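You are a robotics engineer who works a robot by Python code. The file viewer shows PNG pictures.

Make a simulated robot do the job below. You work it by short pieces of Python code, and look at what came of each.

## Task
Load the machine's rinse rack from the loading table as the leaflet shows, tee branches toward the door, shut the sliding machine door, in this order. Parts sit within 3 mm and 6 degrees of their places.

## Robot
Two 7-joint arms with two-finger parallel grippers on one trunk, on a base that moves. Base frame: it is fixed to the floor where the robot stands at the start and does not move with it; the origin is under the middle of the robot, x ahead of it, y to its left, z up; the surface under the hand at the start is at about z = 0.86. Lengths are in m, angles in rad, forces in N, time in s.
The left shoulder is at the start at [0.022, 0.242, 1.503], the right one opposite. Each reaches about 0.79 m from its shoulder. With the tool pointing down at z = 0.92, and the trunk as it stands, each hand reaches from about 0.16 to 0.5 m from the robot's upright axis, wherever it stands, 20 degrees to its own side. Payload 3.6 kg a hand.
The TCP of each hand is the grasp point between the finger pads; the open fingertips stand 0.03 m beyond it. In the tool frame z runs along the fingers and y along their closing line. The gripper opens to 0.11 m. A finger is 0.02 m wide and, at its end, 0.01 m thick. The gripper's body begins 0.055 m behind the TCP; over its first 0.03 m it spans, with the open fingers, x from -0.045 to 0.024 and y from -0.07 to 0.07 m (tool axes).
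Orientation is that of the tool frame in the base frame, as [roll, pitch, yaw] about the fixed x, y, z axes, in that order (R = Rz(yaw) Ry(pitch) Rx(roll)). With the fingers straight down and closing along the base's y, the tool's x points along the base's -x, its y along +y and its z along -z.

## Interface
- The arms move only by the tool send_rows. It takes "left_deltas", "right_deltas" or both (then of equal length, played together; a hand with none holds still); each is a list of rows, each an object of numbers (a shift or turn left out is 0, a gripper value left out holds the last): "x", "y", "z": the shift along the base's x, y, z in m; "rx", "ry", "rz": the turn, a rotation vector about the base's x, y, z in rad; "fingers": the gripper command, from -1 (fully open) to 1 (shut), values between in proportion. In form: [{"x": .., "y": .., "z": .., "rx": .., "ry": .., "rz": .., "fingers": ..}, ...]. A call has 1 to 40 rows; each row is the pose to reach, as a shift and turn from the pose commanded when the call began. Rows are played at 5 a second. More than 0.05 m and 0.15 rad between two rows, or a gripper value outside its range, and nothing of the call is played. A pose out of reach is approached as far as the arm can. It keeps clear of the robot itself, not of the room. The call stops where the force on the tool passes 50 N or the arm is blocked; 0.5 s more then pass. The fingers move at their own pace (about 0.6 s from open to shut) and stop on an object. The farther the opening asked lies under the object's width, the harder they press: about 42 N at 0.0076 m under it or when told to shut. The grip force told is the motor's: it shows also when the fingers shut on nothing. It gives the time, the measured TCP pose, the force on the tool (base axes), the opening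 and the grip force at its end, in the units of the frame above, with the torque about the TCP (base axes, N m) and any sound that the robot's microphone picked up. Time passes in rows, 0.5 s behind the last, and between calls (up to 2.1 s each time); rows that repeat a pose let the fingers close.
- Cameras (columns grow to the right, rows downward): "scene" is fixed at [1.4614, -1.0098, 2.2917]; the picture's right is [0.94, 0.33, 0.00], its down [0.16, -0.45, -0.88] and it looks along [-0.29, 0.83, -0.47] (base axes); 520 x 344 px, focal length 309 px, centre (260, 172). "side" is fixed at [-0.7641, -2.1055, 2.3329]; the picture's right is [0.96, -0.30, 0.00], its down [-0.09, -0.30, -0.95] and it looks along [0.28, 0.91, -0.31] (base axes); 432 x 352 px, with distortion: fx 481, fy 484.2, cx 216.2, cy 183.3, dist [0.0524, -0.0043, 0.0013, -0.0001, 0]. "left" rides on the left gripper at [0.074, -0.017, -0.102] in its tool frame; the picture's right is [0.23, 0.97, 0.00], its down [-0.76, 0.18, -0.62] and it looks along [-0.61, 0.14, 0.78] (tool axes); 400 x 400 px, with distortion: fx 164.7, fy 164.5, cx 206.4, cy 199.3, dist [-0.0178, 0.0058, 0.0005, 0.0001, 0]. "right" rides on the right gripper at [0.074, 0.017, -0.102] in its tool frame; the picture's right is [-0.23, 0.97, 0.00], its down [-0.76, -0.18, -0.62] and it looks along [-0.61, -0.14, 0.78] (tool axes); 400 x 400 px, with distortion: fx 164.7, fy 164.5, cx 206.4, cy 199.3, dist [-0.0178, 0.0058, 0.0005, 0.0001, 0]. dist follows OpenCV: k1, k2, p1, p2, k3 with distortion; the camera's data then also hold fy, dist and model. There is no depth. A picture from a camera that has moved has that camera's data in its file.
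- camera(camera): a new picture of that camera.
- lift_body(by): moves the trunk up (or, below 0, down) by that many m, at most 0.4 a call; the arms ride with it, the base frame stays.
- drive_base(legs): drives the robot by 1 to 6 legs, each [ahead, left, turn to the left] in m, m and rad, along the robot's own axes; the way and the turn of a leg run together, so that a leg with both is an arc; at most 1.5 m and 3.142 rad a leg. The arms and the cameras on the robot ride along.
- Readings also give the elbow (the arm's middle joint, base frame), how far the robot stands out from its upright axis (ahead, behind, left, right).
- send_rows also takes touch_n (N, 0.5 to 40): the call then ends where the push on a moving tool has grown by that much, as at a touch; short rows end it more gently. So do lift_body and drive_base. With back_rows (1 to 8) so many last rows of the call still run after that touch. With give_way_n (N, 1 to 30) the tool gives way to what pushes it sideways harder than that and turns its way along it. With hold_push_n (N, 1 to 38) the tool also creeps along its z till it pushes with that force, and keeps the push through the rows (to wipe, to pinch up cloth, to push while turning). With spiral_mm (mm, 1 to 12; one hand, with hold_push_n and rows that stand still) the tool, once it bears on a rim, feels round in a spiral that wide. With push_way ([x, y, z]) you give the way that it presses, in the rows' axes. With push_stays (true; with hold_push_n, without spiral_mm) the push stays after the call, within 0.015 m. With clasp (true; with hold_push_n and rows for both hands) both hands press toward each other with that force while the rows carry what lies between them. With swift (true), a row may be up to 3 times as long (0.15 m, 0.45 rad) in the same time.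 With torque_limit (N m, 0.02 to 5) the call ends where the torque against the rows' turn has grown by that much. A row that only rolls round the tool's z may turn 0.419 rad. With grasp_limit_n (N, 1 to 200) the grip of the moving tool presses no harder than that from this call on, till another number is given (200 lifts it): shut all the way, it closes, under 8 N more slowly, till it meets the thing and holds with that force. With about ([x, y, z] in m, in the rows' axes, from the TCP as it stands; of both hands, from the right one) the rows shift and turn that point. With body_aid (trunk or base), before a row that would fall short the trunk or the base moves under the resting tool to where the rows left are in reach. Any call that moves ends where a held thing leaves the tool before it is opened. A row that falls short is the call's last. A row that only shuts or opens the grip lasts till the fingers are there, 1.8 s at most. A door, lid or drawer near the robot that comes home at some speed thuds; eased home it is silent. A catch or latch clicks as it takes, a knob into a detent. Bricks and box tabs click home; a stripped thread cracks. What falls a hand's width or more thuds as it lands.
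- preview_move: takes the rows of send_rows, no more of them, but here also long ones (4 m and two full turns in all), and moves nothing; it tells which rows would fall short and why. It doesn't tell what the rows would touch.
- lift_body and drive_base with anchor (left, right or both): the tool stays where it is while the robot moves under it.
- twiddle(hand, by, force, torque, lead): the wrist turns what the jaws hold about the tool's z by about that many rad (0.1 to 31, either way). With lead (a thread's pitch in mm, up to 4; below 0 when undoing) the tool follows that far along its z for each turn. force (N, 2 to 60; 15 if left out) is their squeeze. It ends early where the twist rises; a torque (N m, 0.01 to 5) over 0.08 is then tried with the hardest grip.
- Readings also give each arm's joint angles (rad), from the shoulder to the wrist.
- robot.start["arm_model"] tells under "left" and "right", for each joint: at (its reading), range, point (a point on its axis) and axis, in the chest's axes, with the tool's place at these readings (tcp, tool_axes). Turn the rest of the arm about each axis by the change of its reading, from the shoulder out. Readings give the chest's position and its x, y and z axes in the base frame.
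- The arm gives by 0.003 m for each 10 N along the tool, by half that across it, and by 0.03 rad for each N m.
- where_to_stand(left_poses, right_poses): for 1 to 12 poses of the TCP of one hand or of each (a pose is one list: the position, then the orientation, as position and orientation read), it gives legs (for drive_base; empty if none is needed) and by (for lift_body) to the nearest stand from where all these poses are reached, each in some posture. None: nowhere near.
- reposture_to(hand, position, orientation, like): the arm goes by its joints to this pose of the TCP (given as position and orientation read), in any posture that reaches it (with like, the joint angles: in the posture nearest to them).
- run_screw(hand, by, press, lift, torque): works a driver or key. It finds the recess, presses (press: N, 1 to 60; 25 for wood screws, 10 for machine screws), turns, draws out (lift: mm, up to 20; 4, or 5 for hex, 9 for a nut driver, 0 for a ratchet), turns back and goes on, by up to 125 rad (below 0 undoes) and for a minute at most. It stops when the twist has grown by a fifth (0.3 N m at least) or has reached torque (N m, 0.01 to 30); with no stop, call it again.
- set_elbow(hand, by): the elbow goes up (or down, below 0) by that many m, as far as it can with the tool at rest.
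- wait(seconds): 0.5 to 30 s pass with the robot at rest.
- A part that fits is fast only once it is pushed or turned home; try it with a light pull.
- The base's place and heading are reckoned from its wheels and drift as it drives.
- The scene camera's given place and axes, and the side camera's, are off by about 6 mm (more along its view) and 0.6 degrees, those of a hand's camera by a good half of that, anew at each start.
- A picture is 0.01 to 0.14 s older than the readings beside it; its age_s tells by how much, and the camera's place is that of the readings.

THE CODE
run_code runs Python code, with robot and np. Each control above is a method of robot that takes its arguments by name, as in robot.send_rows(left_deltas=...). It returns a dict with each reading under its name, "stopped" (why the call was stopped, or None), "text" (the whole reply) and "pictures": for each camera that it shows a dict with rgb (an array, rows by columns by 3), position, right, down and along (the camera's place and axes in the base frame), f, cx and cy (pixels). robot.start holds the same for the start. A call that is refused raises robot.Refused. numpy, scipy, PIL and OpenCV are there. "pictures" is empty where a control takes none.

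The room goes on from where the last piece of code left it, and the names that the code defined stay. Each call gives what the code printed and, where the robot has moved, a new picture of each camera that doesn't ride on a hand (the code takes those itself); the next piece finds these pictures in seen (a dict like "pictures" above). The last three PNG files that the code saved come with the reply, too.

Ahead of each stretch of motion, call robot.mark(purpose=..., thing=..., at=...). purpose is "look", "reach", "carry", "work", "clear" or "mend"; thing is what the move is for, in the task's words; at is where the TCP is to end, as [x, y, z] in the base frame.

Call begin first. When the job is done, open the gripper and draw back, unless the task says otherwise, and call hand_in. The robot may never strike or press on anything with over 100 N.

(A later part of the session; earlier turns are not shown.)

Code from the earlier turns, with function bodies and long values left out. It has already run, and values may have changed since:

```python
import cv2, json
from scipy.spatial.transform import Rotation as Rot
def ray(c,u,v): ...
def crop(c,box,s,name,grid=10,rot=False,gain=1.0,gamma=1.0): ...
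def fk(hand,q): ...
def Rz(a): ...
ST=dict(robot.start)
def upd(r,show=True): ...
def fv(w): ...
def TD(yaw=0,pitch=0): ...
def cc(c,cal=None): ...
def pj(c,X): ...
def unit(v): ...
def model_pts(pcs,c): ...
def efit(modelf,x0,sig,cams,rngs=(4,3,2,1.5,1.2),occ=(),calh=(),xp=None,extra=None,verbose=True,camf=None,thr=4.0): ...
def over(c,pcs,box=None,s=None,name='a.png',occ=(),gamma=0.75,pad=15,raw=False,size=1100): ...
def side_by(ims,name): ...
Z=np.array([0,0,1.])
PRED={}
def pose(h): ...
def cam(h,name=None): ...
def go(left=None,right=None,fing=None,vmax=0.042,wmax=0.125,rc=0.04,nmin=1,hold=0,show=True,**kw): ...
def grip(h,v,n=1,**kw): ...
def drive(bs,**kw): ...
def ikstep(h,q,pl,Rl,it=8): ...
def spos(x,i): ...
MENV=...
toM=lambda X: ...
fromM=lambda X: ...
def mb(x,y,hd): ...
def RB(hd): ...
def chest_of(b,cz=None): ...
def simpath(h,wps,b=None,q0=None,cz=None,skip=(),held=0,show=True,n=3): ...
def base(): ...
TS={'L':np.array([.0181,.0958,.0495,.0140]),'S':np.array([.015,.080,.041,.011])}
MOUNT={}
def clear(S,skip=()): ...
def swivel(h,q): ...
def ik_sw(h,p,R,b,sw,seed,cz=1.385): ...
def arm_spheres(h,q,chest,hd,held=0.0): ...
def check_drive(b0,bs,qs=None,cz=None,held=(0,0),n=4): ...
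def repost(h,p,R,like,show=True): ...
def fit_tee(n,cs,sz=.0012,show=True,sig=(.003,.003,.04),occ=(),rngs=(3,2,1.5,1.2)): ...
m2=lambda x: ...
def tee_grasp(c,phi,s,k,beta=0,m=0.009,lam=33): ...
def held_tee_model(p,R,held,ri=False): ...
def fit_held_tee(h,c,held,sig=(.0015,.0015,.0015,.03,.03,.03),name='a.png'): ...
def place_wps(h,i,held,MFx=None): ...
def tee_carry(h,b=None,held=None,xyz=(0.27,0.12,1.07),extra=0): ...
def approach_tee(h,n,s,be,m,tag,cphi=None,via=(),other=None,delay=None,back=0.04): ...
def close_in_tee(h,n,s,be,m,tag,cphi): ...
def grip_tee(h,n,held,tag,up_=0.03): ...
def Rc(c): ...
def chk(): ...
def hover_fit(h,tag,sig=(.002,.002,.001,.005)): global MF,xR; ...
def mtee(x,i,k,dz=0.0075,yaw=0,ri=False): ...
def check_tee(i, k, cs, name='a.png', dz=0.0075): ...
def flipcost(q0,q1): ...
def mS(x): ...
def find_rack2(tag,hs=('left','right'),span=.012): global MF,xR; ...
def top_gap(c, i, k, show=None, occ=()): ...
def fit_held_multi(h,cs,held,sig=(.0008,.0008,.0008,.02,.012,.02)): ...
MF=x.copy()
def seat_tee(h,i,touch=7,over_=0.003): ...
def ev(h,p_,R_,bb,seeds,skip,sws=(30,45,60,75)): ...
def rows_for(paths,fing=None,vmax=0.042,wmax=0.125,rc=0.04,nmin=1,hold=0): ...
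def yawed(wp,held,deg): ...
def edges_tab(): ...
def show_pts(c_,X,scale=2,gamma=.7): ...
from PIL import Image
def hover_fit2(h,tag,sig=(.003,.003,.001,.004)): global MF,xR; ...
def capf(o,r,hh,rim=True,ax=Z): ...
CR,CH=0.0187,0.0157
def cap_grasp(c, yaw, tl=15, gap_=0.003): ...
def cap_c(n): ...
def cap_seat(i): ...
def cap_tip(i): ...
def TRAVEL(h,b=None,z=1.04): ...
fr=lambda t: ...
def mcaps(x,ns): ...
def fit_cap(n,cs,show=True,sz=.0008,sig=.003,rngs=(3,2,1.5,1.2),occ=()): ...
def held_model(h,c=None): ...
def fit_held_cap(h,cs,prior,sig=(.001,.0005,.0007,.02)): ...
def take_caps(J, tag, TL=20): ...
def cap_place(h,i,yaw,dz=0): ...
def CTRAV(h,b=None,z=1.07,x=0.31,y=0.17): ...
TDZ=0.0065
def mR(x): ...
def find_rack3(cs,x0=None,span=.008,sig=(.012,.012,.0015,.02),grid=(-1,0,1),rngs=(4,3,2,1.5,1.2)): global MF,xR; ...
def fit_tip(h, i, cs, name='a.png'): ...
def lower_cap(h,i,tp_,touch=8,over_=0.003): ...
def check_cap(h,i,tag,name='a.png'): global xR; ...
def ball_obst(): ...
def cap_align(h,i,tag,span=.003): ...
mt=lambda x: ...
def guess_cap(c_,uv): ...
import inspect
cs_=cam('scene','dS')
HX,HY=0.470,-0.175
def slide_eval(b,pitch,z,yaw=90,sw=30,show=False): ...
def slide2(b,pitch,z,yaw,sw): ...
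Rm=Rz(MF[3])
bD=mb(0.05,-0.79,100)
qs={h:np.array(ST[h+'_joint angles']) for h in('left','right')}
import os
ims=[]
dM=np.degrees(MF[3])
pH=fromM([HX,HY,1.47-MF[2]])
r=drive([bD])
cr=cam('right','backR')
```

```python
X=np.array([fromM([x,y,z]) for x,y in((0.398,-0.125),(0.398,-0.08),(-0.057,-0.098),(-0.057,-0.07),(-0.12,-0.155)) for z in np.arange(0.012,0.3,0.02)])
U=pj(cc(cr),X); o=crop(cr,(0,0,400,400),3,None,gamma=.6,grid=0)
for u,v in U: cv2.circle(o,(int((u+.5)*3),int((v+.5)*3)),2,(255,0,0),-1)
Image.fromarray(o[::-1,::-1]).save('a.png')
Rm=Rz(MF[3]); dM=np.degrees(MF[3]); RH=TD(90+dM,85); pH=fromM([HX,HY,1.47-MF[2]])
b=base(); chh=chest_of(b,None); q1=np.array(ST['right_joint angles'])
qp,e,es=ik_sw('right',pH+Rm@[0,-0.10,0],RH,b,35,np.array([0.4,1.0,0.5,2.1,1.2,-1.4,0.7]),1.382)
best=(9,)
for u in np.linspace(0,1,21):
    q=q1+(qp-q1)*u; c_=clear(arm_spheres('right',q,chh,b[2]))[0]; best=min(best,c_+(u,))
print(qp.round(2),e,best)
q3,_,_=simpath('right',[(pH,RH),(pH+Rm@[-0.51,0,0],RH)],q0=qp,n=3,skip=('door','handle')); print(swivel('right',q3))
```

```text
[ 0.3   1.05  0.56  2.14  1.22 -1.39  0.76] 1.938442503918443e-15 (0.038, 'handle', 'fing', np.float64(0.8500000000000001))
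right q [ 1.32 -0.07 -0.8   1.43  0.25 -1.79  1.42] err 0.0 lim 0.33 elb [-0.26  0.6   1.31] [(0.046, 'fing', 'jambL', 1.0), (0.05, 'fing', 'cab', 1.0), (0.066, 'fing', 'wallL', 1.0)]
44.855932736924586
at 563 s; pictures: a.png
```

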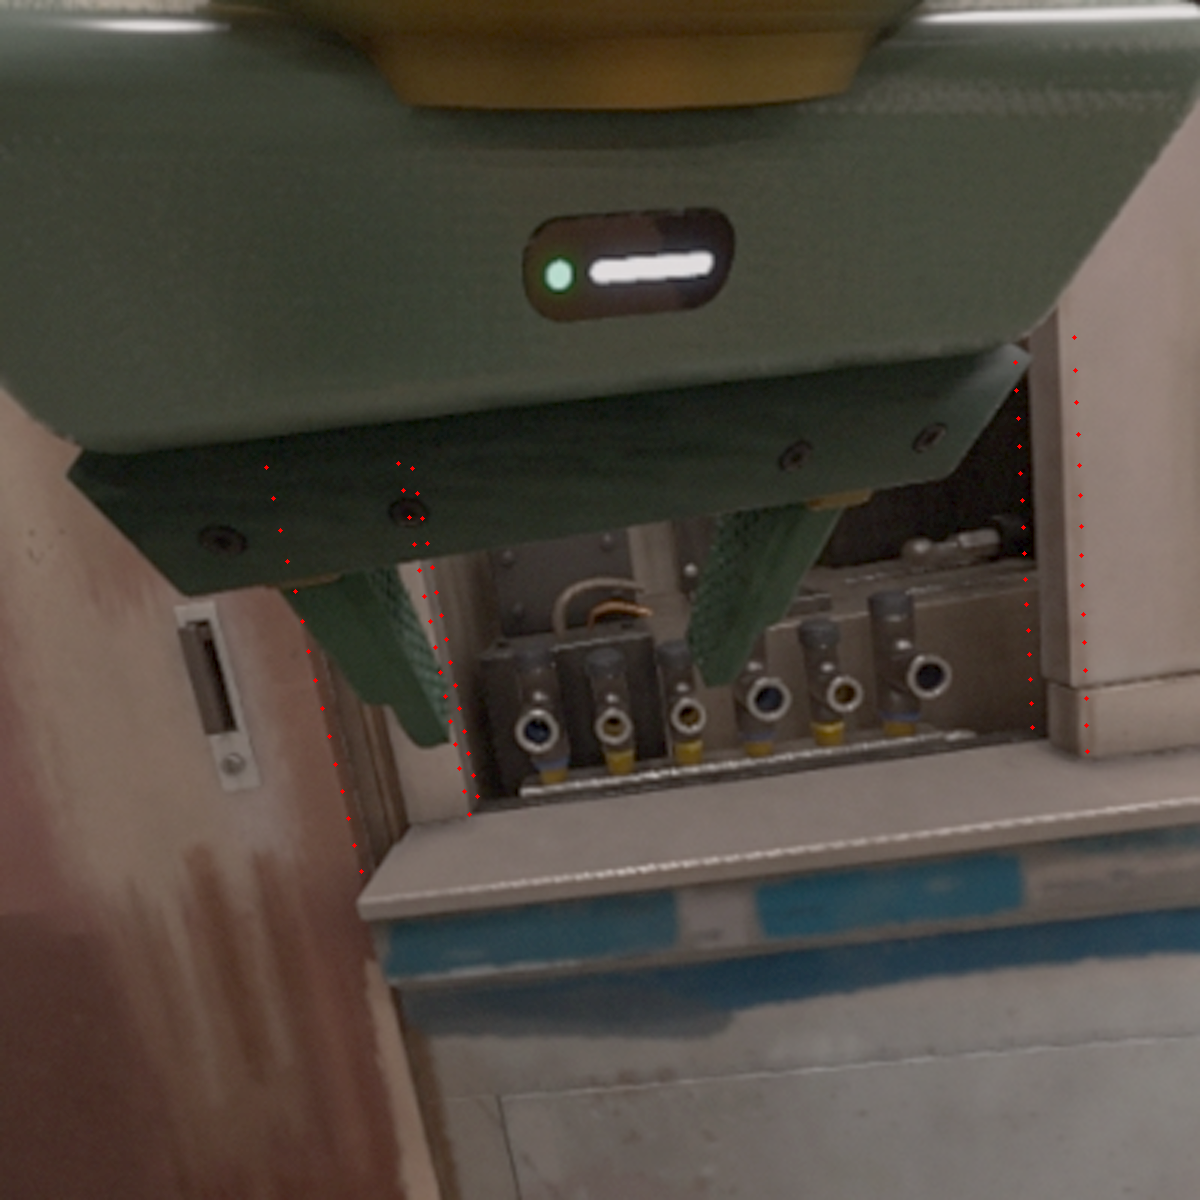

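```python
r=repost('right',pH+Rm@[0,-0.10,0],RH,qp)
print(r['stopped'],swivel('right',np.array(ST['right_joint angles'])))
ch_=cam('right','hand1')
o=crop(ch_,(0,0,400,400),3,None,gamma=.7,grid=20)
X=np.array([fromM([HX,HY,z-MF[2]]) for z in np.arange(1.42,1.61,0.02)]+[fromM([HX,-0.122,z-MF[2]]) for z in (1.399,1.624)]+[fromM([0.398,-0.12,z]) for z in np.arange(0.3,0.9,0.03)])
for u,v in pj(cc(ch_),X): cv2.circle(o,(int((u+.5)*3),int((v+.5)*3)),2,(255,0,0),-1)
Image.fromarray(o).save('a.png')
```

```text
t 565.8 stopped: None base [-0.4168, 0.239, 1.702] chest z 1.3821 out [0.479, 0.301, 0.513, 0.598]
  left [-0.6426  0.5341  1.0531] [ 3.136  0.348 -1.76 ] F [0.4, 0.2, -0.3] open 0.0458 0.1 q [ 0.21  0.74 -0.66  2.41  1.22 -2.07  1.36] elb [-0.86  0.29  1.14]
  right [0.0345 0.7485 1.4704] [ 3.138  1.479 -1.62 ] F [-0.4, -0.3, 0.2] open 0.0748 0.1 q [ 0.73  2.04 -0.59  2.14  0.61 -0.52  1.65] elb [0.11 0.28 1.49]
None 101.53558267677622
at 566 s; pictures: scene, side, a.png
```

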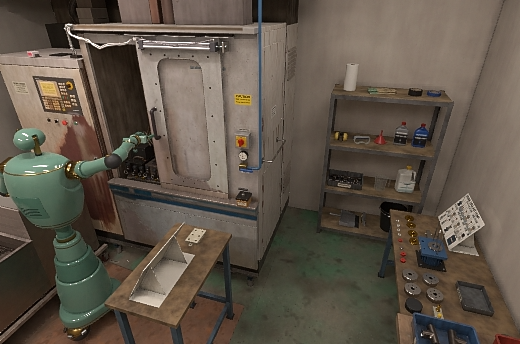

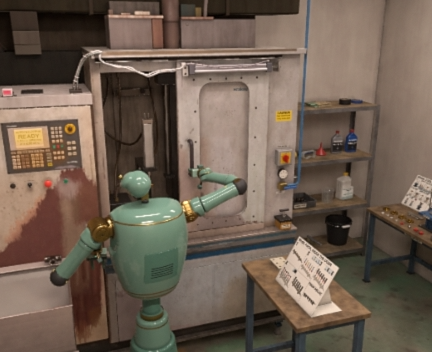

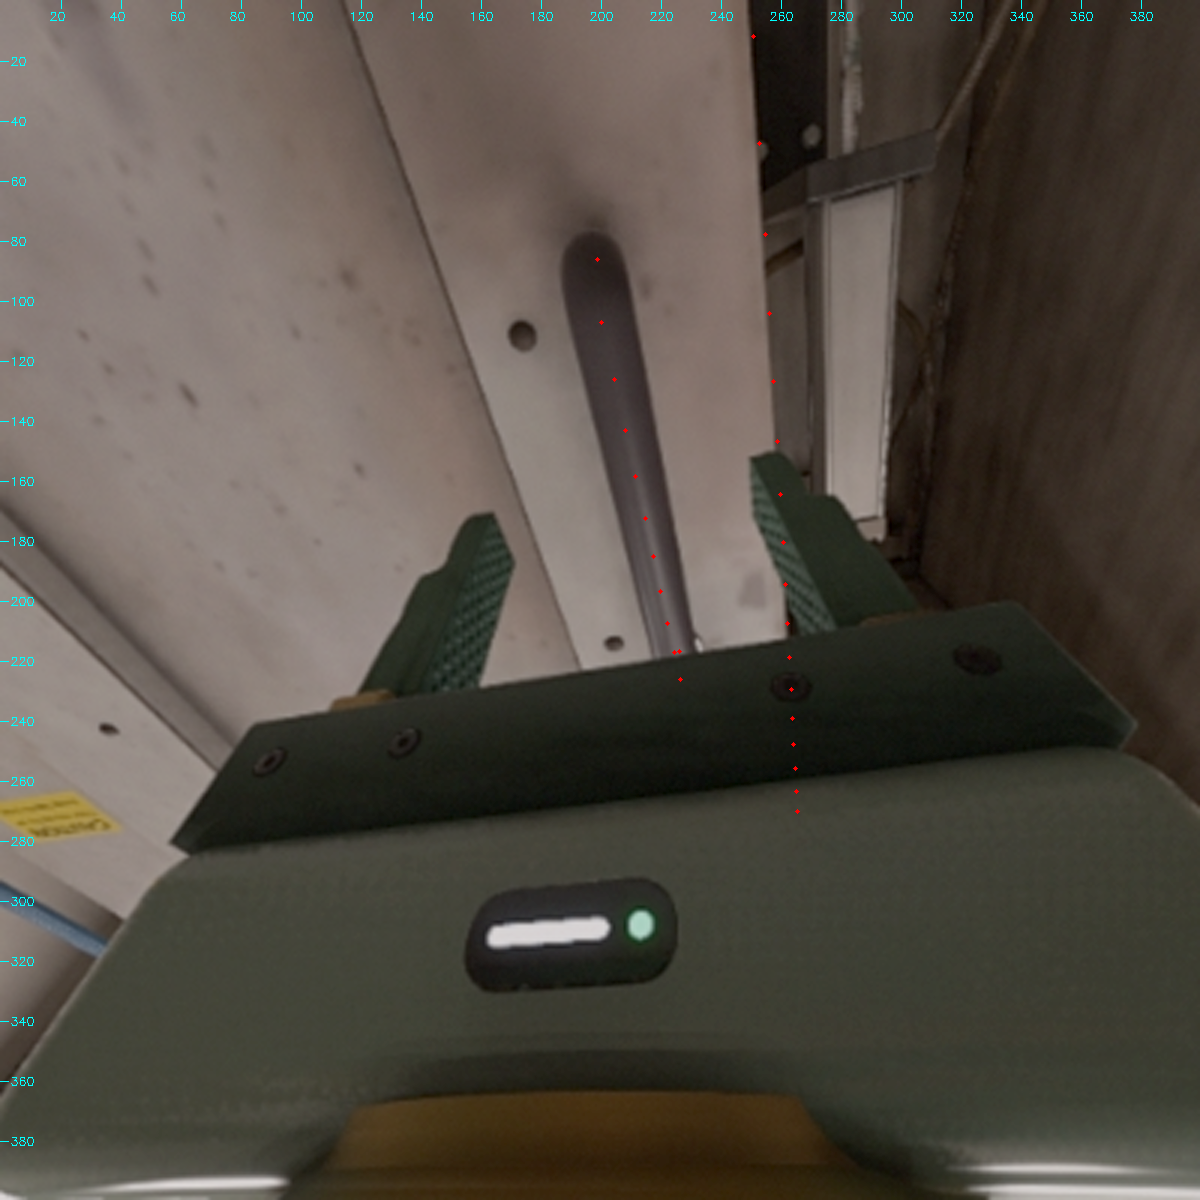

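```python
def atz(c,u,v,z):
    o,d=ray(c,u,v); return toM(o+d*(z-o[2])/d[2])
def aty(c,u,v,y):
    o,d=ray(c,u,v); om=toM(o); dm=Rz(-MF[3])@d; return om+dm*(y-om[1])/dm[1]
for y in (-0.11,-0.12,-0.13):
    a,b_=aty(ch_,173.5,111.5,y),aty(ch_,204,214,y); print(y,a.round(3),b_.round(3),(b_-a)[2].round(4),(a[2]+MF[2]).round(3))
for y in (-0.165,-0.175,-0.185):
    print(y,[ (aty(ch_,u1,v,y)[0].round(4),aty(ch_,u2,v,y)[0].round(4),(aty(ch_,u1,v,y)[2]+MF[2]).round(3)) for u1,u2,v in((193,214,120),(203,221.5,160),(212.5,228,200))])
p,R=pose('right')
rows=lambda ws:[dict(x=float(d[0]),y=float(d[1]),z=float(d[2])) for d in ws]
ws=[Rm@[0,y,0] for y in (0.03,0.06,0.095)]+[Rm@[-x,0.095,0] for x in np.arange(0.03,0.53,0.03)]
print(robot.preview_move(right_deltas=rows(ws))['text'])
q_=np.array(ST['right_joint angles'])
for sw in (100,80,60,45,35):
    q,e,es=ik_sw('right',p,R,base(),sw,q_,1.382); q_=q
    print(sw,q.round(2),(chh+RB(b[2])@fk('right',q)[2][3]).round(3))
    q3,_,_=simpath('right',[(pH,RH),(pH+Rm@[-0.51,0,0],RH)],q0=q,n=1,skip=('door','handle'))
```

```text
-0.11 [ 0.513 -0.11   0.491] [ 0.514 -0.11   0.688] 0.1969 1.418
-0.12 [ 0.51  -0.12   0.491] [ 0.511 -0.12   0.681] 0.1897 1.417
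-0.13 [ 0.508 -0.13   0.49 ] [ 0.509 -0.13   0.673] 0.1824 1.417
-0.165 [(np.float64(0.4807), np.float64(0.456), np.float64(1.429)), (np.float64(0.4808), np.float64(0.4562), np.float64(1.481)), (np.float64(0.4817), np.float64(0.4578), np.float64(1.548))]
-0.175 [(np.float64(0.4794), np.float64(0.4559), np.float64(1.428)), (np.float64(0.4796), np.float64(0.4561), np.float64(1.477)), (np.float64(0.4804), np.float64(0.4576), np.float64(1.541))]
-0.185 [(np.float64(0.4782), np.float64(0.4558), np.float64(1.427)), (np.float64(0.4783), np.float64(0.4559), np.float64(1.474)), (np.float64(0.4791), np.float64(0.4574), np.float64(1.535))]
every row is in reach
100 [ 0.74  2.02 -0.59  2.13  0.66 -0.54  1.59] [0.116 0.284 1.485]
right q [-1.07  2.52  1.37  1.95  0.98 -1.7   2.14] err 0.1484 lim 0.05 elb [-0.05  0.57  1.5 ] [(0.153, 'fing', 'jambL', 0.83)]
80 [ 1.38  1.8  -1.01  2.13  0.98 -0.76  1.18] [0.134 0.305 1.404]
right q [ 1.58  0.09 -1.19  1.43  0.62 -1.85  1.78] err 0.0 lim 0.46 elb [-0.22  0.62  1.38] [(0.046, 'fing', 'jambL', 1.0)]
60 [ 2.76  1.81 -2.16  2.13  1.13 -1.04  0.95] [0.129 0.342 1.326]
right q [ 2.2   0.06 -2.05  1.43  1.14 -1.53  2.27] err 0.0 lim 0.19 elb [-0.22  0.57  1.54] [(0.046, 'fing', 'jambL', 1.0)]
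45 [ 2.97  1.86 -2.32  2.14  1.16 -1.11  0.89] [0.124 0.352 1.307]
right q [ 2.23  0.04 -2.1   1.43  1.16 -1.49  2.29] err 0.0 lim 0.02 elb [-0.22  0.56  1.55] [(0.046, 'fing', 'jambL', 1.0)]
35 [ 2.97  1.87 -2.31  2.14  1.17 -1.11  0.88] [0.123 0.352 1.304]
right q [ 2.23  0.04 -2.1   1.43  1.16 -1.49  2.29] err 0.0 lim 0.02 elb [-0.22  0.56  1.55] [(0.046, 'fing', 'jambL', 1.0)]
at 566 s; pictures: scene, side
```

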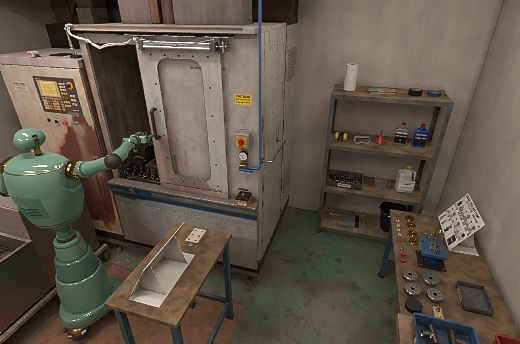

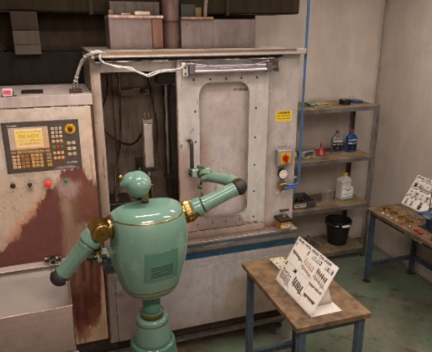

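```python
am=robot.start['arm_model']['right']; print({k:(v if k!='joints' else None) for k,v in am.items()} if isinstance(am,dict) else am)
def traj(q,pts,R):
    out=[]
    for P_ in pts:
        q,e,er=ikstep('right',q,RB(b[2]).T@(P_-chh),RB(b[2]).T@R); out.append(np.r_[q,e,swivel('right',q)])
    return np.array(out)
pts=[p+Rm@[0,y,0] for y in np.arange(0.01,0.1,0.01)]+[p+Rm@[-x,0.095,0] for x in np.arange(0.01,0.52,0.01)]
q_=np.array(ST['right_joint angles'])
for sw in (101,90,85,80):
    q,e,es=ik_sw('right',p,R,base(),sw,q_,1.382); q_=q
    T=traj(q,pts,R); print(sw,'max step',np.abs(np.diff(T[:,:7],axis=0)).max().round(3)); print(T[::6].round(2))
```

```text
{'at': [2.44573, 0.14085, -1.51372, 1.40237, -1.58616, 2.33316, -2.59181], 'range': [[-1.15192, 2.96706], [-0.40143, 2.56563], [-2.56563, 2.56563], [0.03491, 2.51327], [-2.86234, 2.86234], [-2.86234, 2.86234], [-3.00197, 3.00197]], 'point': [[0.0196, -0.1739, -0.0028], [0.0196, -0.2419, -0.0028], [0.079, -0.2551, 0.0684], [0.2189, -0.2569, 0.2386], [0.2509, -0.1781, 0.2846], [0.2807, 0.0081, 0.3374], [0.2809, 0.0082, 0.2824]], 'axis': [[0.0, -1.0, -0.0001], [0.7676, 0.0001, -0.6409], [0.6345, -0.1405, 0.76], [-0.7715, -0.0566, 0.6337], [0.1517, 0.9509, 0.2697], [-0.4488, 0.7398, -0.5014], [0.0048, 0.0013, -1.0]], 'slides': [False, False, False, False, False, False, False], 'tcp': [0.2816, 0.0083, 0.1474], 'tool_axes': [[-1.0, 0.0017, -0.0048], [0.0016, 1.0, 0.0013], [0.0048, 0.0013, -1.0]]}
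101 max step 0.159
[[  0.68   2.    -0.53   2.1    0.65  -0.53   1.6    0.   100.63]
 [  0.25   1.87  -0.11   1.89   0.71  -0.54   1.46   0.    97.59]
 [ -0.13   1.92   0.25   1.88   0.65  -0.64   1.63   0.   101.67]
 [ -0.3    2.03   0.41   1.96   0.63  -0.82   1.86   0.   108.2 ]
 [ -0.42   2.18   0.52   2.     0.68  -0.98   2.05   0.   115.88]
 [ -0.51   2.35   0.61   2.     0.76  -1.12   2.2    0.   123.4 ]
 [ -0.58   2.52   0.69   1.96   0.86  -1.22   2.31   0.   130.18]
 [ -0.89   2.53   1.1    1.88   0.95  -1.5    2.19   0.   116.06]
 [ -1.1    2.53   1.37   1.88   0.96  -1.67   2.11   0.04 104.63]
 [ -1.1    2.53   1.39   1.92   0.98  -1.71   2.13   0.09 104.44]]
90 max step 0.058
[[ 0.95  1.86 -0.68  2.1   0.86 -0.65  1.32  0.   88.88]
 [ 0.88  1.56 -0.49  1.89  0.97 -0.79  1.06  0.   75.41]
 [ 0.97  1.33 -0.48  1.88  0.93 -1.01  1.04  0.   64.58]
 [ 1.05  1.17 -0.51  1.96  0.87 -1.24  1.16  0.   60.  ]
 [ 1.12  0.99 -0.57  2.    0.82 -1.45  1.26  0.   56.82]
 [ 1.19  0.82 -0.64  2.    0.76 -1.62  1.34  0.   54.89]
 [ 1.24  0.64 -0.72  1.96  0.7  -1.76  1.41  0.   53.9 ]
 [ 1.28  0.47 -0.79  1.88  0.63 -1.85  1.47  0.   53.67]
 [ 1.33  0.3  -0.85  1.77  0.56 -1.89  1.51  0.   54.22]
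 [ 1.38  0.15 -0.92  1.61  0.49 -1.89  1.56  0.   55.57]]
85 max step 0.041
[[ 1.14  1.81 -0.81  2.1   0.93 -0.71  1.23  0.   84.  ]
 [ 1.12  1.56 -0.73  1.89  0.97 -0.78  1.06  0.   75.62]
 [ 1.16  1.39 -0.71  1.88  0.91 -0.95  1.1   0.   69.72]
 [ 1.2   1.24 -0.72  1.96  0.86 -1.18  1.24  0.   66.63]
 [ 1.25  1.08 -0.76  2.    0.82 -1.39  1.34  0.   64.08]
 [ 1.29  0.9  -0.8   2.    0.78 -1.58  1.43  0.   62.41]
 [ 1.33  0.71 -0.86  1.96  0.74 -1.73  1.51  0.   61.48]
 [ 1.37  0.54 -0.91  1.88  0.69 -1.84  1.57  0.   61.16]
 [ 1.41  0.36 -0.96  1.77  0.63 -1.89  1.62  0.   61.48]
 [ 1.45  0.19 -1.02  1.61  0.57 -1.9   1.66  0.   62.59]]
80 max step 0.038
[[ 1.38  1.77 -1.    2.1   0.98 -0.77  1.16  0.   79.49]
 [ 1.37  1.57 -0.98  1.89  0.97 -0.78  1.06  0.   75.74]
 [ 1.38  1.42 -0.97  1.88  0.9  -0.91  1.15  0.   73.37]
 [ 1.4   1.29 -0.97  1.96  0.84 -1.12  1.31  0.   72.28]
 [ 1.42  1.14 -0.99  2.    0.82 -1.34  1.43  0.   71.28]
 [ 1.45  0.97 -1.01  2.    0.8  -1.53  1.54  0.   70.67]
 [ 1.47  0.79 -1.05  1.96  0.78 -1.69  1.62  0.   70.43]
 [ 1.5   0.6  -1.08  1.88  0.76 -1.81  1.69  0.   70.47]
 [ 1.52  0.42 -1.12  1.77  0.72 -1.88  1.74  0.   70.84]
 [ 1.55  0.25 -1.16  1.61  0.68 -1.9   1.77  0.   71.79]]
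at 566 s; pictures: none, as the robot has not moved
```

```python
PRED.clear(); r=upd(robot.set_elbow(hand='right',by=-0.07)); print(swivel('right',np.array(ST['right_joint angles'])))
pH=fromM([0.4683,-0.169,1.475-MF[2]])
r=go(right=[(pH,RH)],vmax=0.025,fing={'right':(fv(0.06),0.5)})
print(toM(pose('right')[0]),swivel('right',np.array(ST['right_joint angles'])))
ch2=cam('right','hand2')
for y in (-0.155,-0.165,-0.175):
    o=crop(ch2,(0,0,400,400),3,None,gamma=.7,grid=20) if y==-0.155 else o
    X=np.array([fromM([0.4683+s*0.012,y,z-MF[2]]) for s in(-1,1) for z in np.arange(1.42,1.61,0.01)])
    for u,v in pj(cc(ch2),X): cv2.circle(o,(int((u+.5)*3),int((v+.5)*3)),1,{-0.155:(255,0,0),-0.165:(0,255,0),-0.175:(255,255,0)}[y],-1)
Image.fromarray(o).save('a.png')
```

```text
t 567.1 stopped: None base [-0.4168, 0.2391, 1.702] chest z 1.38 out [0.478, 0.301, 0.514, 0.614]
  left [-0.6429  0.534   1.0532] [ 3.136  0.348 -1.76 ] F [-0.1, -0.4, -0.4] open 0.0458 0.0 q [ 0.21  0.74 -0.65  2.42  1.23 -2.09  1.38] elb [-0.86  0.28  1.14]
  right [0.0343 0.7482 1.4707] [ 3.141  1.479 -1.614] F [0.2, 0.0, 0.6] open 0.0748 0.1 q [ 1.13  1.86 -0.81  2.14  0.91 -0.69  1.27] elb [0.13 0.3  1.42]
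85.52472357164464
t 568.9 stopped: None base [-0.4168, 0.239, 1.702] chest z 1.3855 out [0.58, 0.301, 0.513, 0.611]
  left [-0.6428  0.5339  1.053 ] [ 3.136  0.348 -1.76 ] F [-0.2, 0.0, -0.6] open 0.0458 0.1 q [ 0.2   0.73 -0.66  2.4   1.2  -2.06  1.35] elb [-0.86  0.28  1.14]
  right [0.0357 0.8527 1.4739] [ 3.095  1.485 -1.658] F [-0.1, -0.5, -0.3] open 0.0599 0.0 q [ 1.16  1.43 -0.74  1.78  0.95 -0.8   0.98] elb [0.12 0.41 1.37]
  >> right joints allow a turn about the tool's z of: [5.411, -4.014]
[ 0.4681 -0.169   0.548 ] 71.00000363308753
at 569 s; pictures: scene, side, a.png
```

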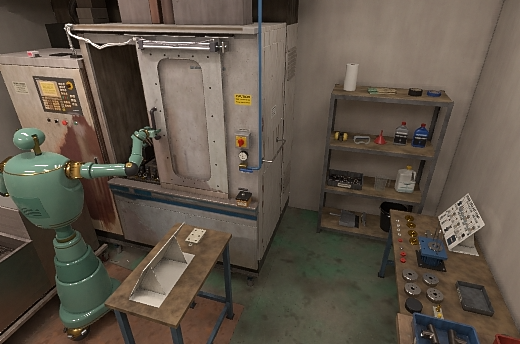

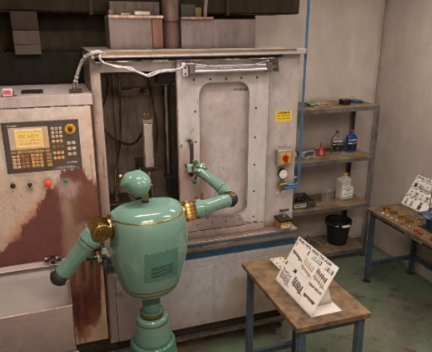

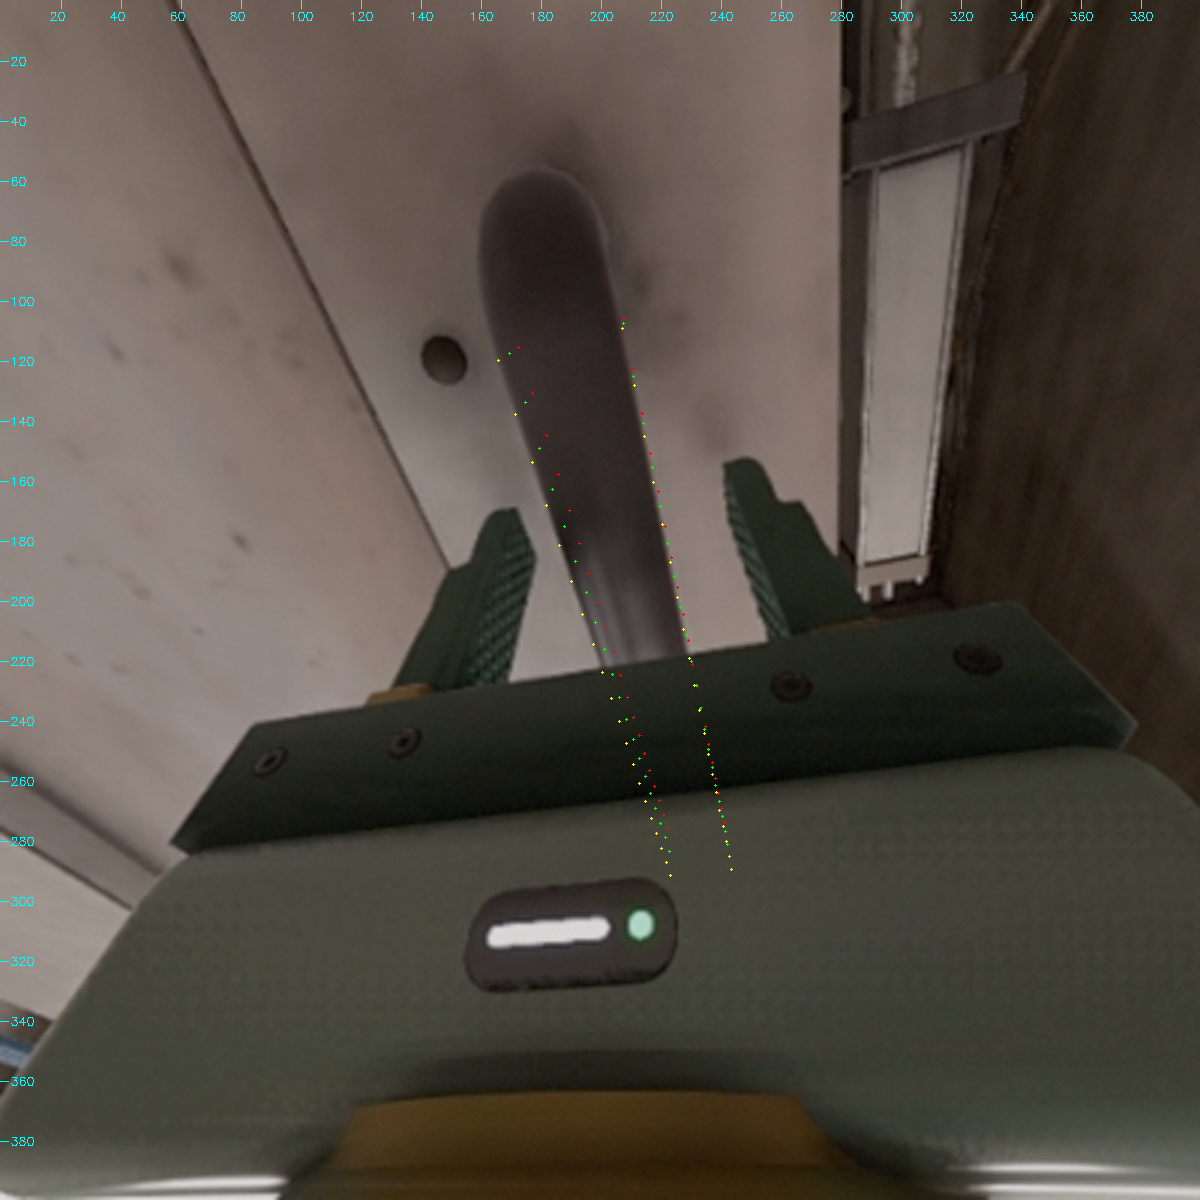

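```python
grip('right',1.0)
print(ST['right_opening'])
pG,RG=pose('right'); print(toM(pG))
if 0.017<ST['right_opening']<0.03:
    robot.mark(purpose='work',thing='sliding machine door (slide it shut)',at=[float(v) for v in pG+Rm@[-0.47,0,0]])
    n=26; u=np.arange(1,n+1)/n; s=0.425*(u-np.sin(2*np.pi*u)/(2*np.pi)*0.8)
    print(np.diff(np.r_[0,s]).round(3))
    dirn=Rz(-0.038)@np.array([-1.,0,0])
    rw=[dict(x=float(dirn[0]*a),y=float(dirn[1]*a),z=0.0) for a in s]
    pv=robot.preview_move(right_deltas=rw)['text']; print(pv)
    if 'every row' in pv:
        PRED.clear(); r=upd(robot.send_rows(right_deltas=rw,give_way_n=10))
        print(r['text']); print(toM(pose('right')[0]))
```

```text
t 569.8 stopped: None base [-0.4167, 0.239, 1.702] chest z 1.3838 out [0.578, 0.301, 0.512, 0.612]
  left [-0.6417  0.533   1.0528] [ 3.136  0.348 -1.76 ] F [-0.9, 0.3, -0.6] open 0.0458 0.1 q [ 0.2   0.73 -0.66  2.4   1.2  -2.06  1.35] elb [-0.86  0.28  1.14]
  right [0.0387 0.8523 1.4732] [-3.109  1.487 -1.586] F [2.3, -0.8, -0.2] open 0.0268 41.9 q [ 1.16  1.43 -0.74  1.78  0.94 -0.8   0.98] elb [0.12 0.41 1.38]
  >> right joints allow a turn about the tool's z of: [5.411, -4.014]
0.0268
[ 0.4701 -0.1685  0.5465]
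[0.003 0.004 0.006 0.008 0.01  0.013 0.016 0.019 0.022 0.025 0.027 0.029 0.029 0.029 0.029 0.027 0.025 0.022 0.019 0.016 0.013 0.01  0.008 0.006 0.004 0.003]
every row is in reach
t 575.5 stopped: None base [-0.4168, 0.2391, 1.702] chest z 1.384 out [0.652, 0.301, 0.509, 0.374]
  left [-0.6398  0.5349  1.0532] [ 3.136  0.346 -1.76 ] F [-0.3, -0.8, -0.1] open 0.0458 0.0 q [ 0.2   0.73 -0.66  2.4   1.2  -2.06  1.35] elb [-0.86  0.28  1.14]
  right [-0.3736  0.8736  1.4733] [-3.134  1.487 -1.63 ] F [20.4, 3.7, 0.0] open 0.0268 41.5 q [ 1.37  0.26 -0.91  1.67  0.51 -1.87  1.55] elb [-0.16  0.62  1.32]
  >> right joints allow a turn about the tool's z of: [2.269, -5.411]
clock: 575.5
left_position: [-0.6398, 0.5349, 1.0532]
left_orientation: [3.136, 0.346, -1.76]
left_ft_force: [-0.3, -0.8, -0.1]
left_moment: [0.01, 0.04, -0.01]
left_opening: 0.0458
left_grip_force: 0.0
left_joint angles: [0.201, 0.733, -0.656, 2.403, 1.201, -2.059, 1.354]
left_elbow: [-0.8614, 0.2826, 1.1423]
right_position: [-0.3736, 0.8736, 1.4733]
right_orientation: [-3.134, 1.487, -1.63]
right_ft_force: [20.4, 3.7, 0.0]
right_moment: [0.03, -0.04, -0.42]
right_opening: 0.0268
right_grip_force: 41.5
right_joint angles: [1.367, 0.258, -0.911, 1.674, 0.513, -1.866, 1.548]
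right_elbow: [-0.1615, 0.6154, 1.3245]
right joints allow a turn about the tool's z of: [2.269, -5.411]
trunk travel left (down, up): [-0.493, 0.27]
robot x, y, heading: [-0.4168, 0.2391, 1.702]
stands out: [0.652, 0.301, 0.509, 0.374]
chest position: [-0.41, 0.2574, 1.384]
chest axes: [[-0.1302, 0.991, -0.0301], [-0.9915, -0.1302, 0.0036], [-0.0003, 0.0303, 0.9995]]
[ 0.0579 -0.1651  0.5469]
at 575 s; pictures: scene, side
```

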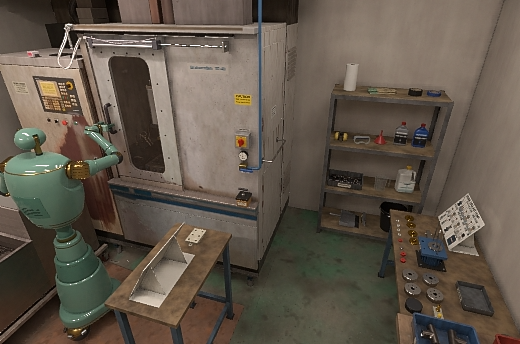

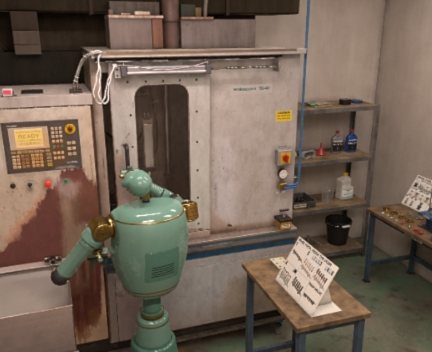

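```python
c3=cam('right','hand3')
dirn=unit(np.r_[(pose('right')[0]-pG)[:2],0]); print(dirn)
rw=[dict(x=float(dirn[0]*a),y=float(dirn[1]*a),z=0.0) for a in np.arange(1,27)*0.004]
print(robot.preview_move(right_deltas=rw)['text'])
PRED.clear(); r=upd(robot.send_rows(right_deltas=rw,touch_n=15))
print(r['stopped']); print([l for l in r['text'].split('\n') if 'heard' in l or 'sound' in l or 'click' in l or 'thud' in l]); print(toM(pose('right')[0]), 'travel',np.linalg.norm(pose('right')[0]-pG))
c4=cam('right','hand4')
side_by([crop(c3,(0,0,400,400),2,None,gamma=.7,grid=20),crop(c4,(0,0,400,400),2,None,gamma=.7,grid=20)],'a.png')
```

```text
[-0.9987  0.0514  0.    ]
every row is in reach
t 579.6 stopped: stopped in row 18 (right hand): the force on the tool changed by as much as was asked; the commanded pose now lies on the row's line, as far along as the tool got base [-0.4168, 0.2389, 1.702] chest z 1.3829 out [0.663, 0.301, 0.51, 0.321]
  left [-0.6398  0.532   1.0543] [ 3.135  0.347 -1.76 ] F [0.2, -0.7, -1.0] open 0.0458 0.1 q [ 0.2   0.74 -0.66  2.41  1.21 -2.07  1.36] elb [-0.86  0.29  1.15]
  right [-0.4323  0.8768  1.4733] [-3.126  1.487 -1.629] F [14.1, -3.7, -3.8] open 0.0268 42.2 q [ 1.41  0.1  -0.96  1.5   0.44 -1.85  1.58] elb [-0.21  0.62  1.34]
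  >> right joints allow a turn about the tool's z of: [2.094, -5.411] | heard: thud | stopped in row 18 (right hand): the force on the tool changed by as much as was asked; the commanded pose now lies on the row's line, as far along as the tool got
stopped in row 18 (right hand): the force on the tool changed by as much as was asked; the commanded pose now lies on the row's line, as far along as the tool got
['heard: thud']
[-0.0009 -0.1653  0.5466] travel 0.4709808677088968
at 580 s; pictures: scene, side, a.png
```

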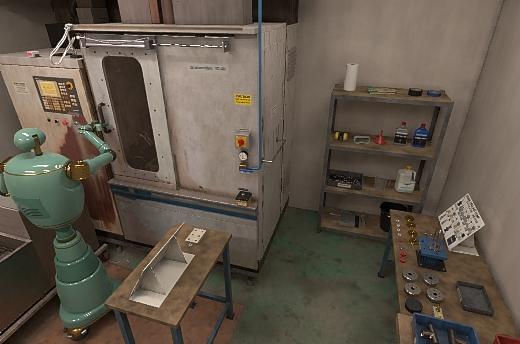

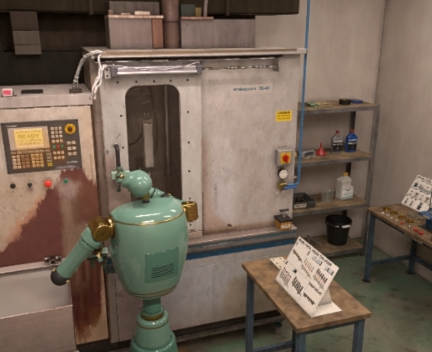

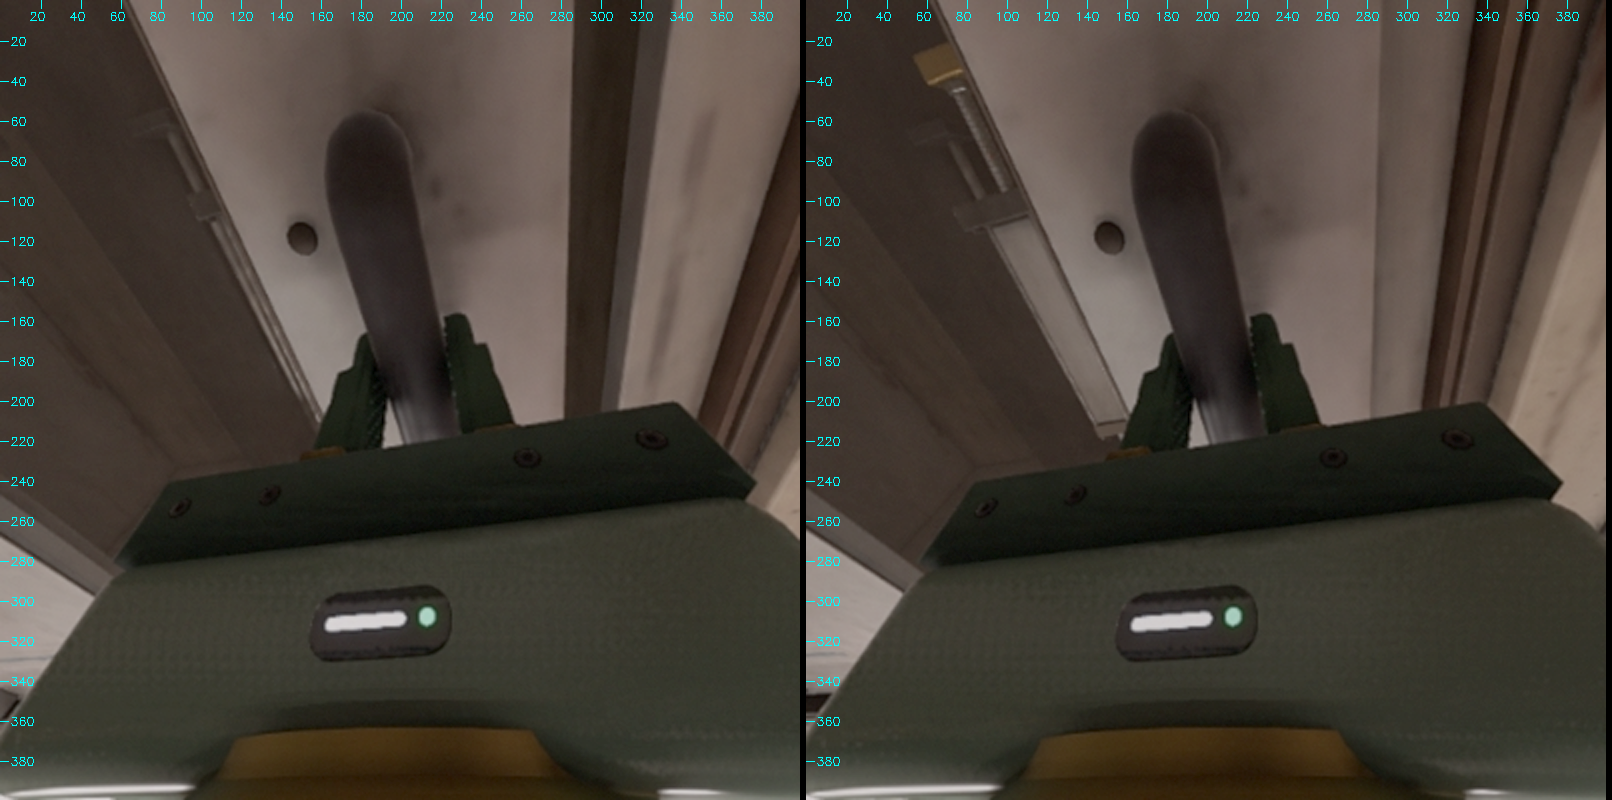

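```python
print(r['text'])
cs2=cam('scene','shutS'); cd2=cam('side','shutD')
side_by([crop(cs_,(105,130,185,195),10,None,gamma=.55),crop(cs2,(105,130,185,195),10,None,gamma=.55)],'a.png')
side_by([crop(cs2,(60,20,280,230),4,None,gamma=.7),crop(cd2,(80,40,310,270),4,None,gamma=.7)],'b.png')
```

```text
clock: 579.6
left_position: [-0.6398, 0.532, 1.0543]
left_orientation: [3.135, 0.347, -1.76]
left_ft_force: [0.2, -0.7, -1.0]
left_moment: [0.0, 0.0, 0.02]
left_opening: 0.0458
left_grip_force: 0.1
left_joint angles: [0.204, 0.735, -0.656, 2.41, 1.213, -2.07, 1.363]
left_elbow: [-0.8596, 0.2852, 1.1461]
right_position: [-0.4323, 0.8768, 1.4733]
right_orientation: [-3.126, 1.487, -1.629]
right_ft_force: [14.1, -3.7, -3.8]
right_moment: [-0.14, 0.21, -0.1]
right_opening: 0.0268
right_grip_force: 42.2
right_joint angles: [1.414, 0.096, -0.962, 1.496, 0.442, -1.854, 1.585]
right_elbow: [-0.2139, 0.6152, 1.339]
right joints allow a turn about the tool's z of: [2.094, -5.411]
trunk travel left (down, up): [-0.494, 0.269]
robot x, y, heading: [-0.4168, 0.2389, 1.702]
stands out: [0.663, 0.301, 0.51, 0.321]
chest position: [-0.4106, 0.257, 1.3829]
chest axes: [[-0.1303, 0.991, -0.0295], [-0.9915, -0.1302, 0.0032], [-0.0006, 0.0297, 0.9996]]
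heard: thud
stopped in row 18 (right hand): the force on the tool changed by as much as was asked; the commanded pose now lies on the row's line, as far along as the tool got
at 580 s; pictures: a.png, b.png
```

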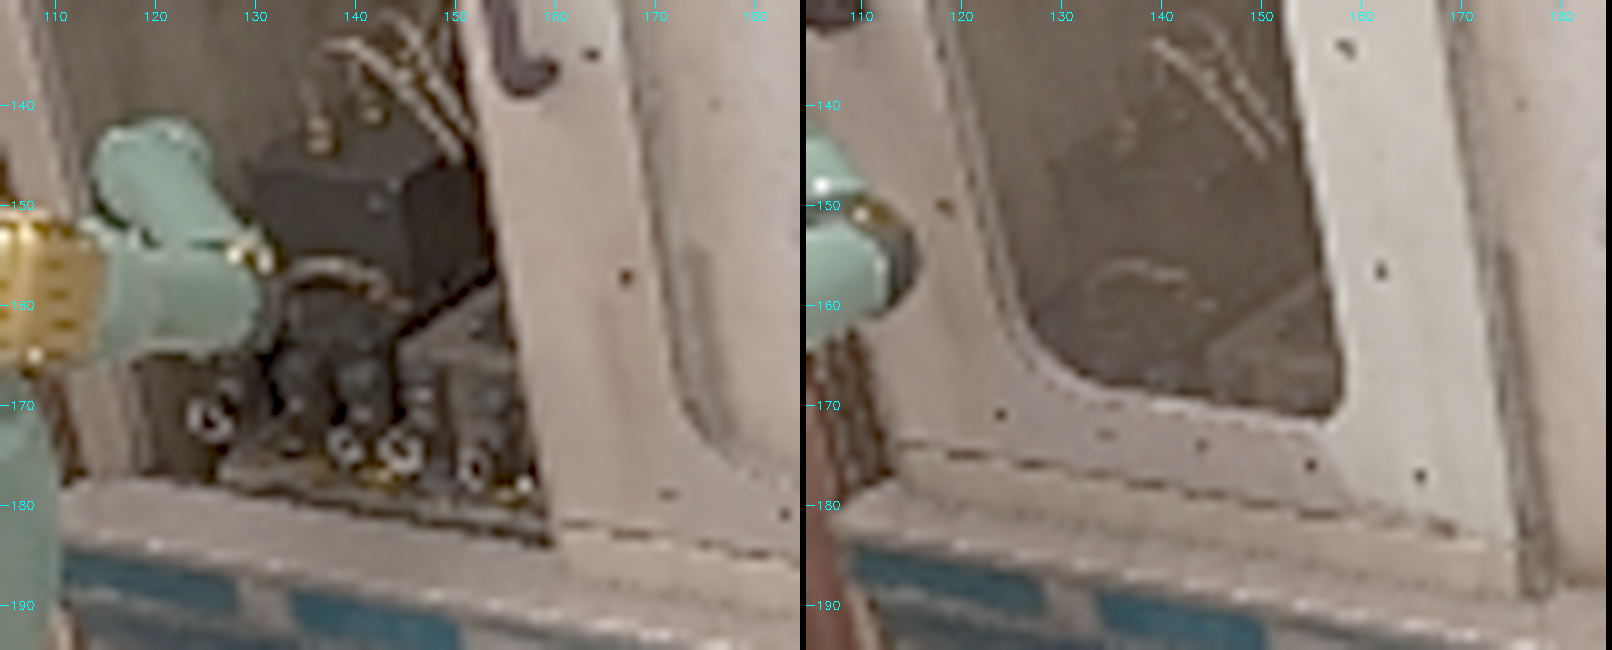

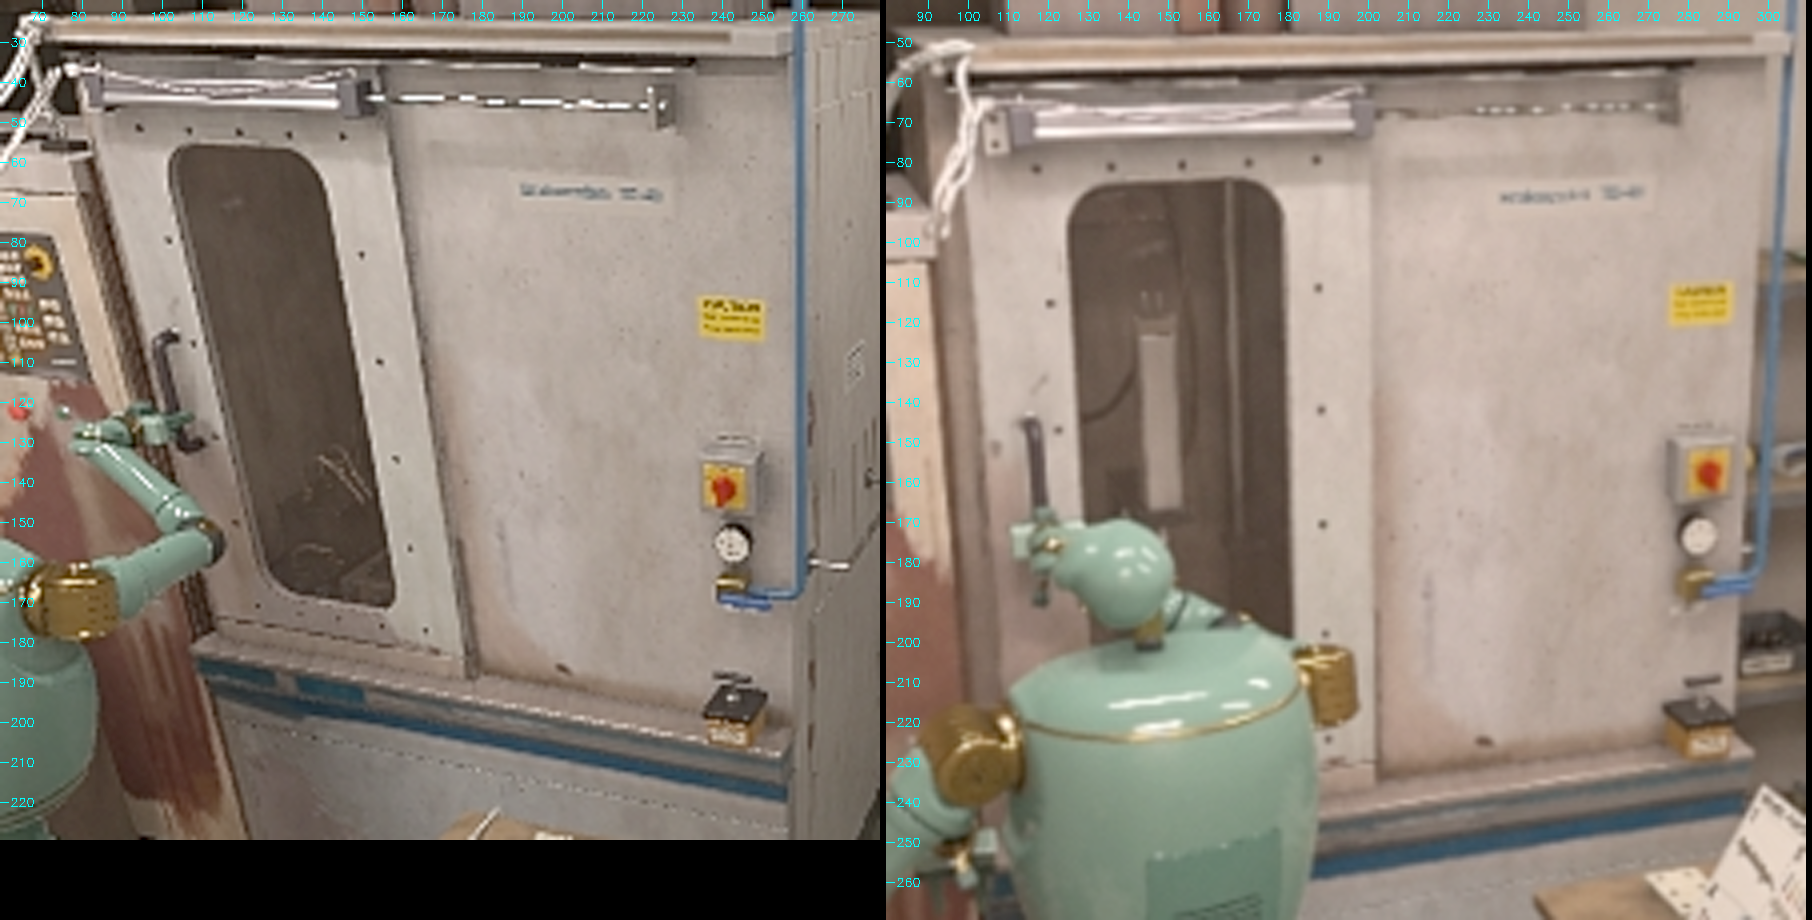

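```python
MENV['door']=((-0.075,-0.125,-0.93),(0.55,-0.08,1.3)); MENV['handle']=((-0.016,-0.185,0.46),(0.014,-0.11,0.72))
pE,RE=pose('right')
wr=[(pE+Rm@[0,-0.085,0],RE),(fromM([0.14,-0.29,0.45]),TD(90+dM,68)),(fromM([0.28,-0.30,0.30]),TD(92+dM,45))]
simpath('right',wr,n=5,skip=('handle',))
rw=rows_for({'right':wr},None,0.035,0.125,0.04); print(len(rw['right_deltas']),robot.preview_move(**rw)['text'])
```

```text
right q [ 0.41  0.37  0.01  2.34  1.23 -2.47  1.29] err 0.0 lim 0.14 elb [-0.08  0.46  1.12] [(0.035, 'fing', 'door', 0.06), (0.069, 'fing', 'jambL', 0.06), (0.092, 'fing', 'cab', 0.06), (0.097, 'fing', 'wallL', 0.06), (0.28, 'fing', 'sill', 1.0)]
16 every row is in reach
at 580 s; pictures: scene, side
```

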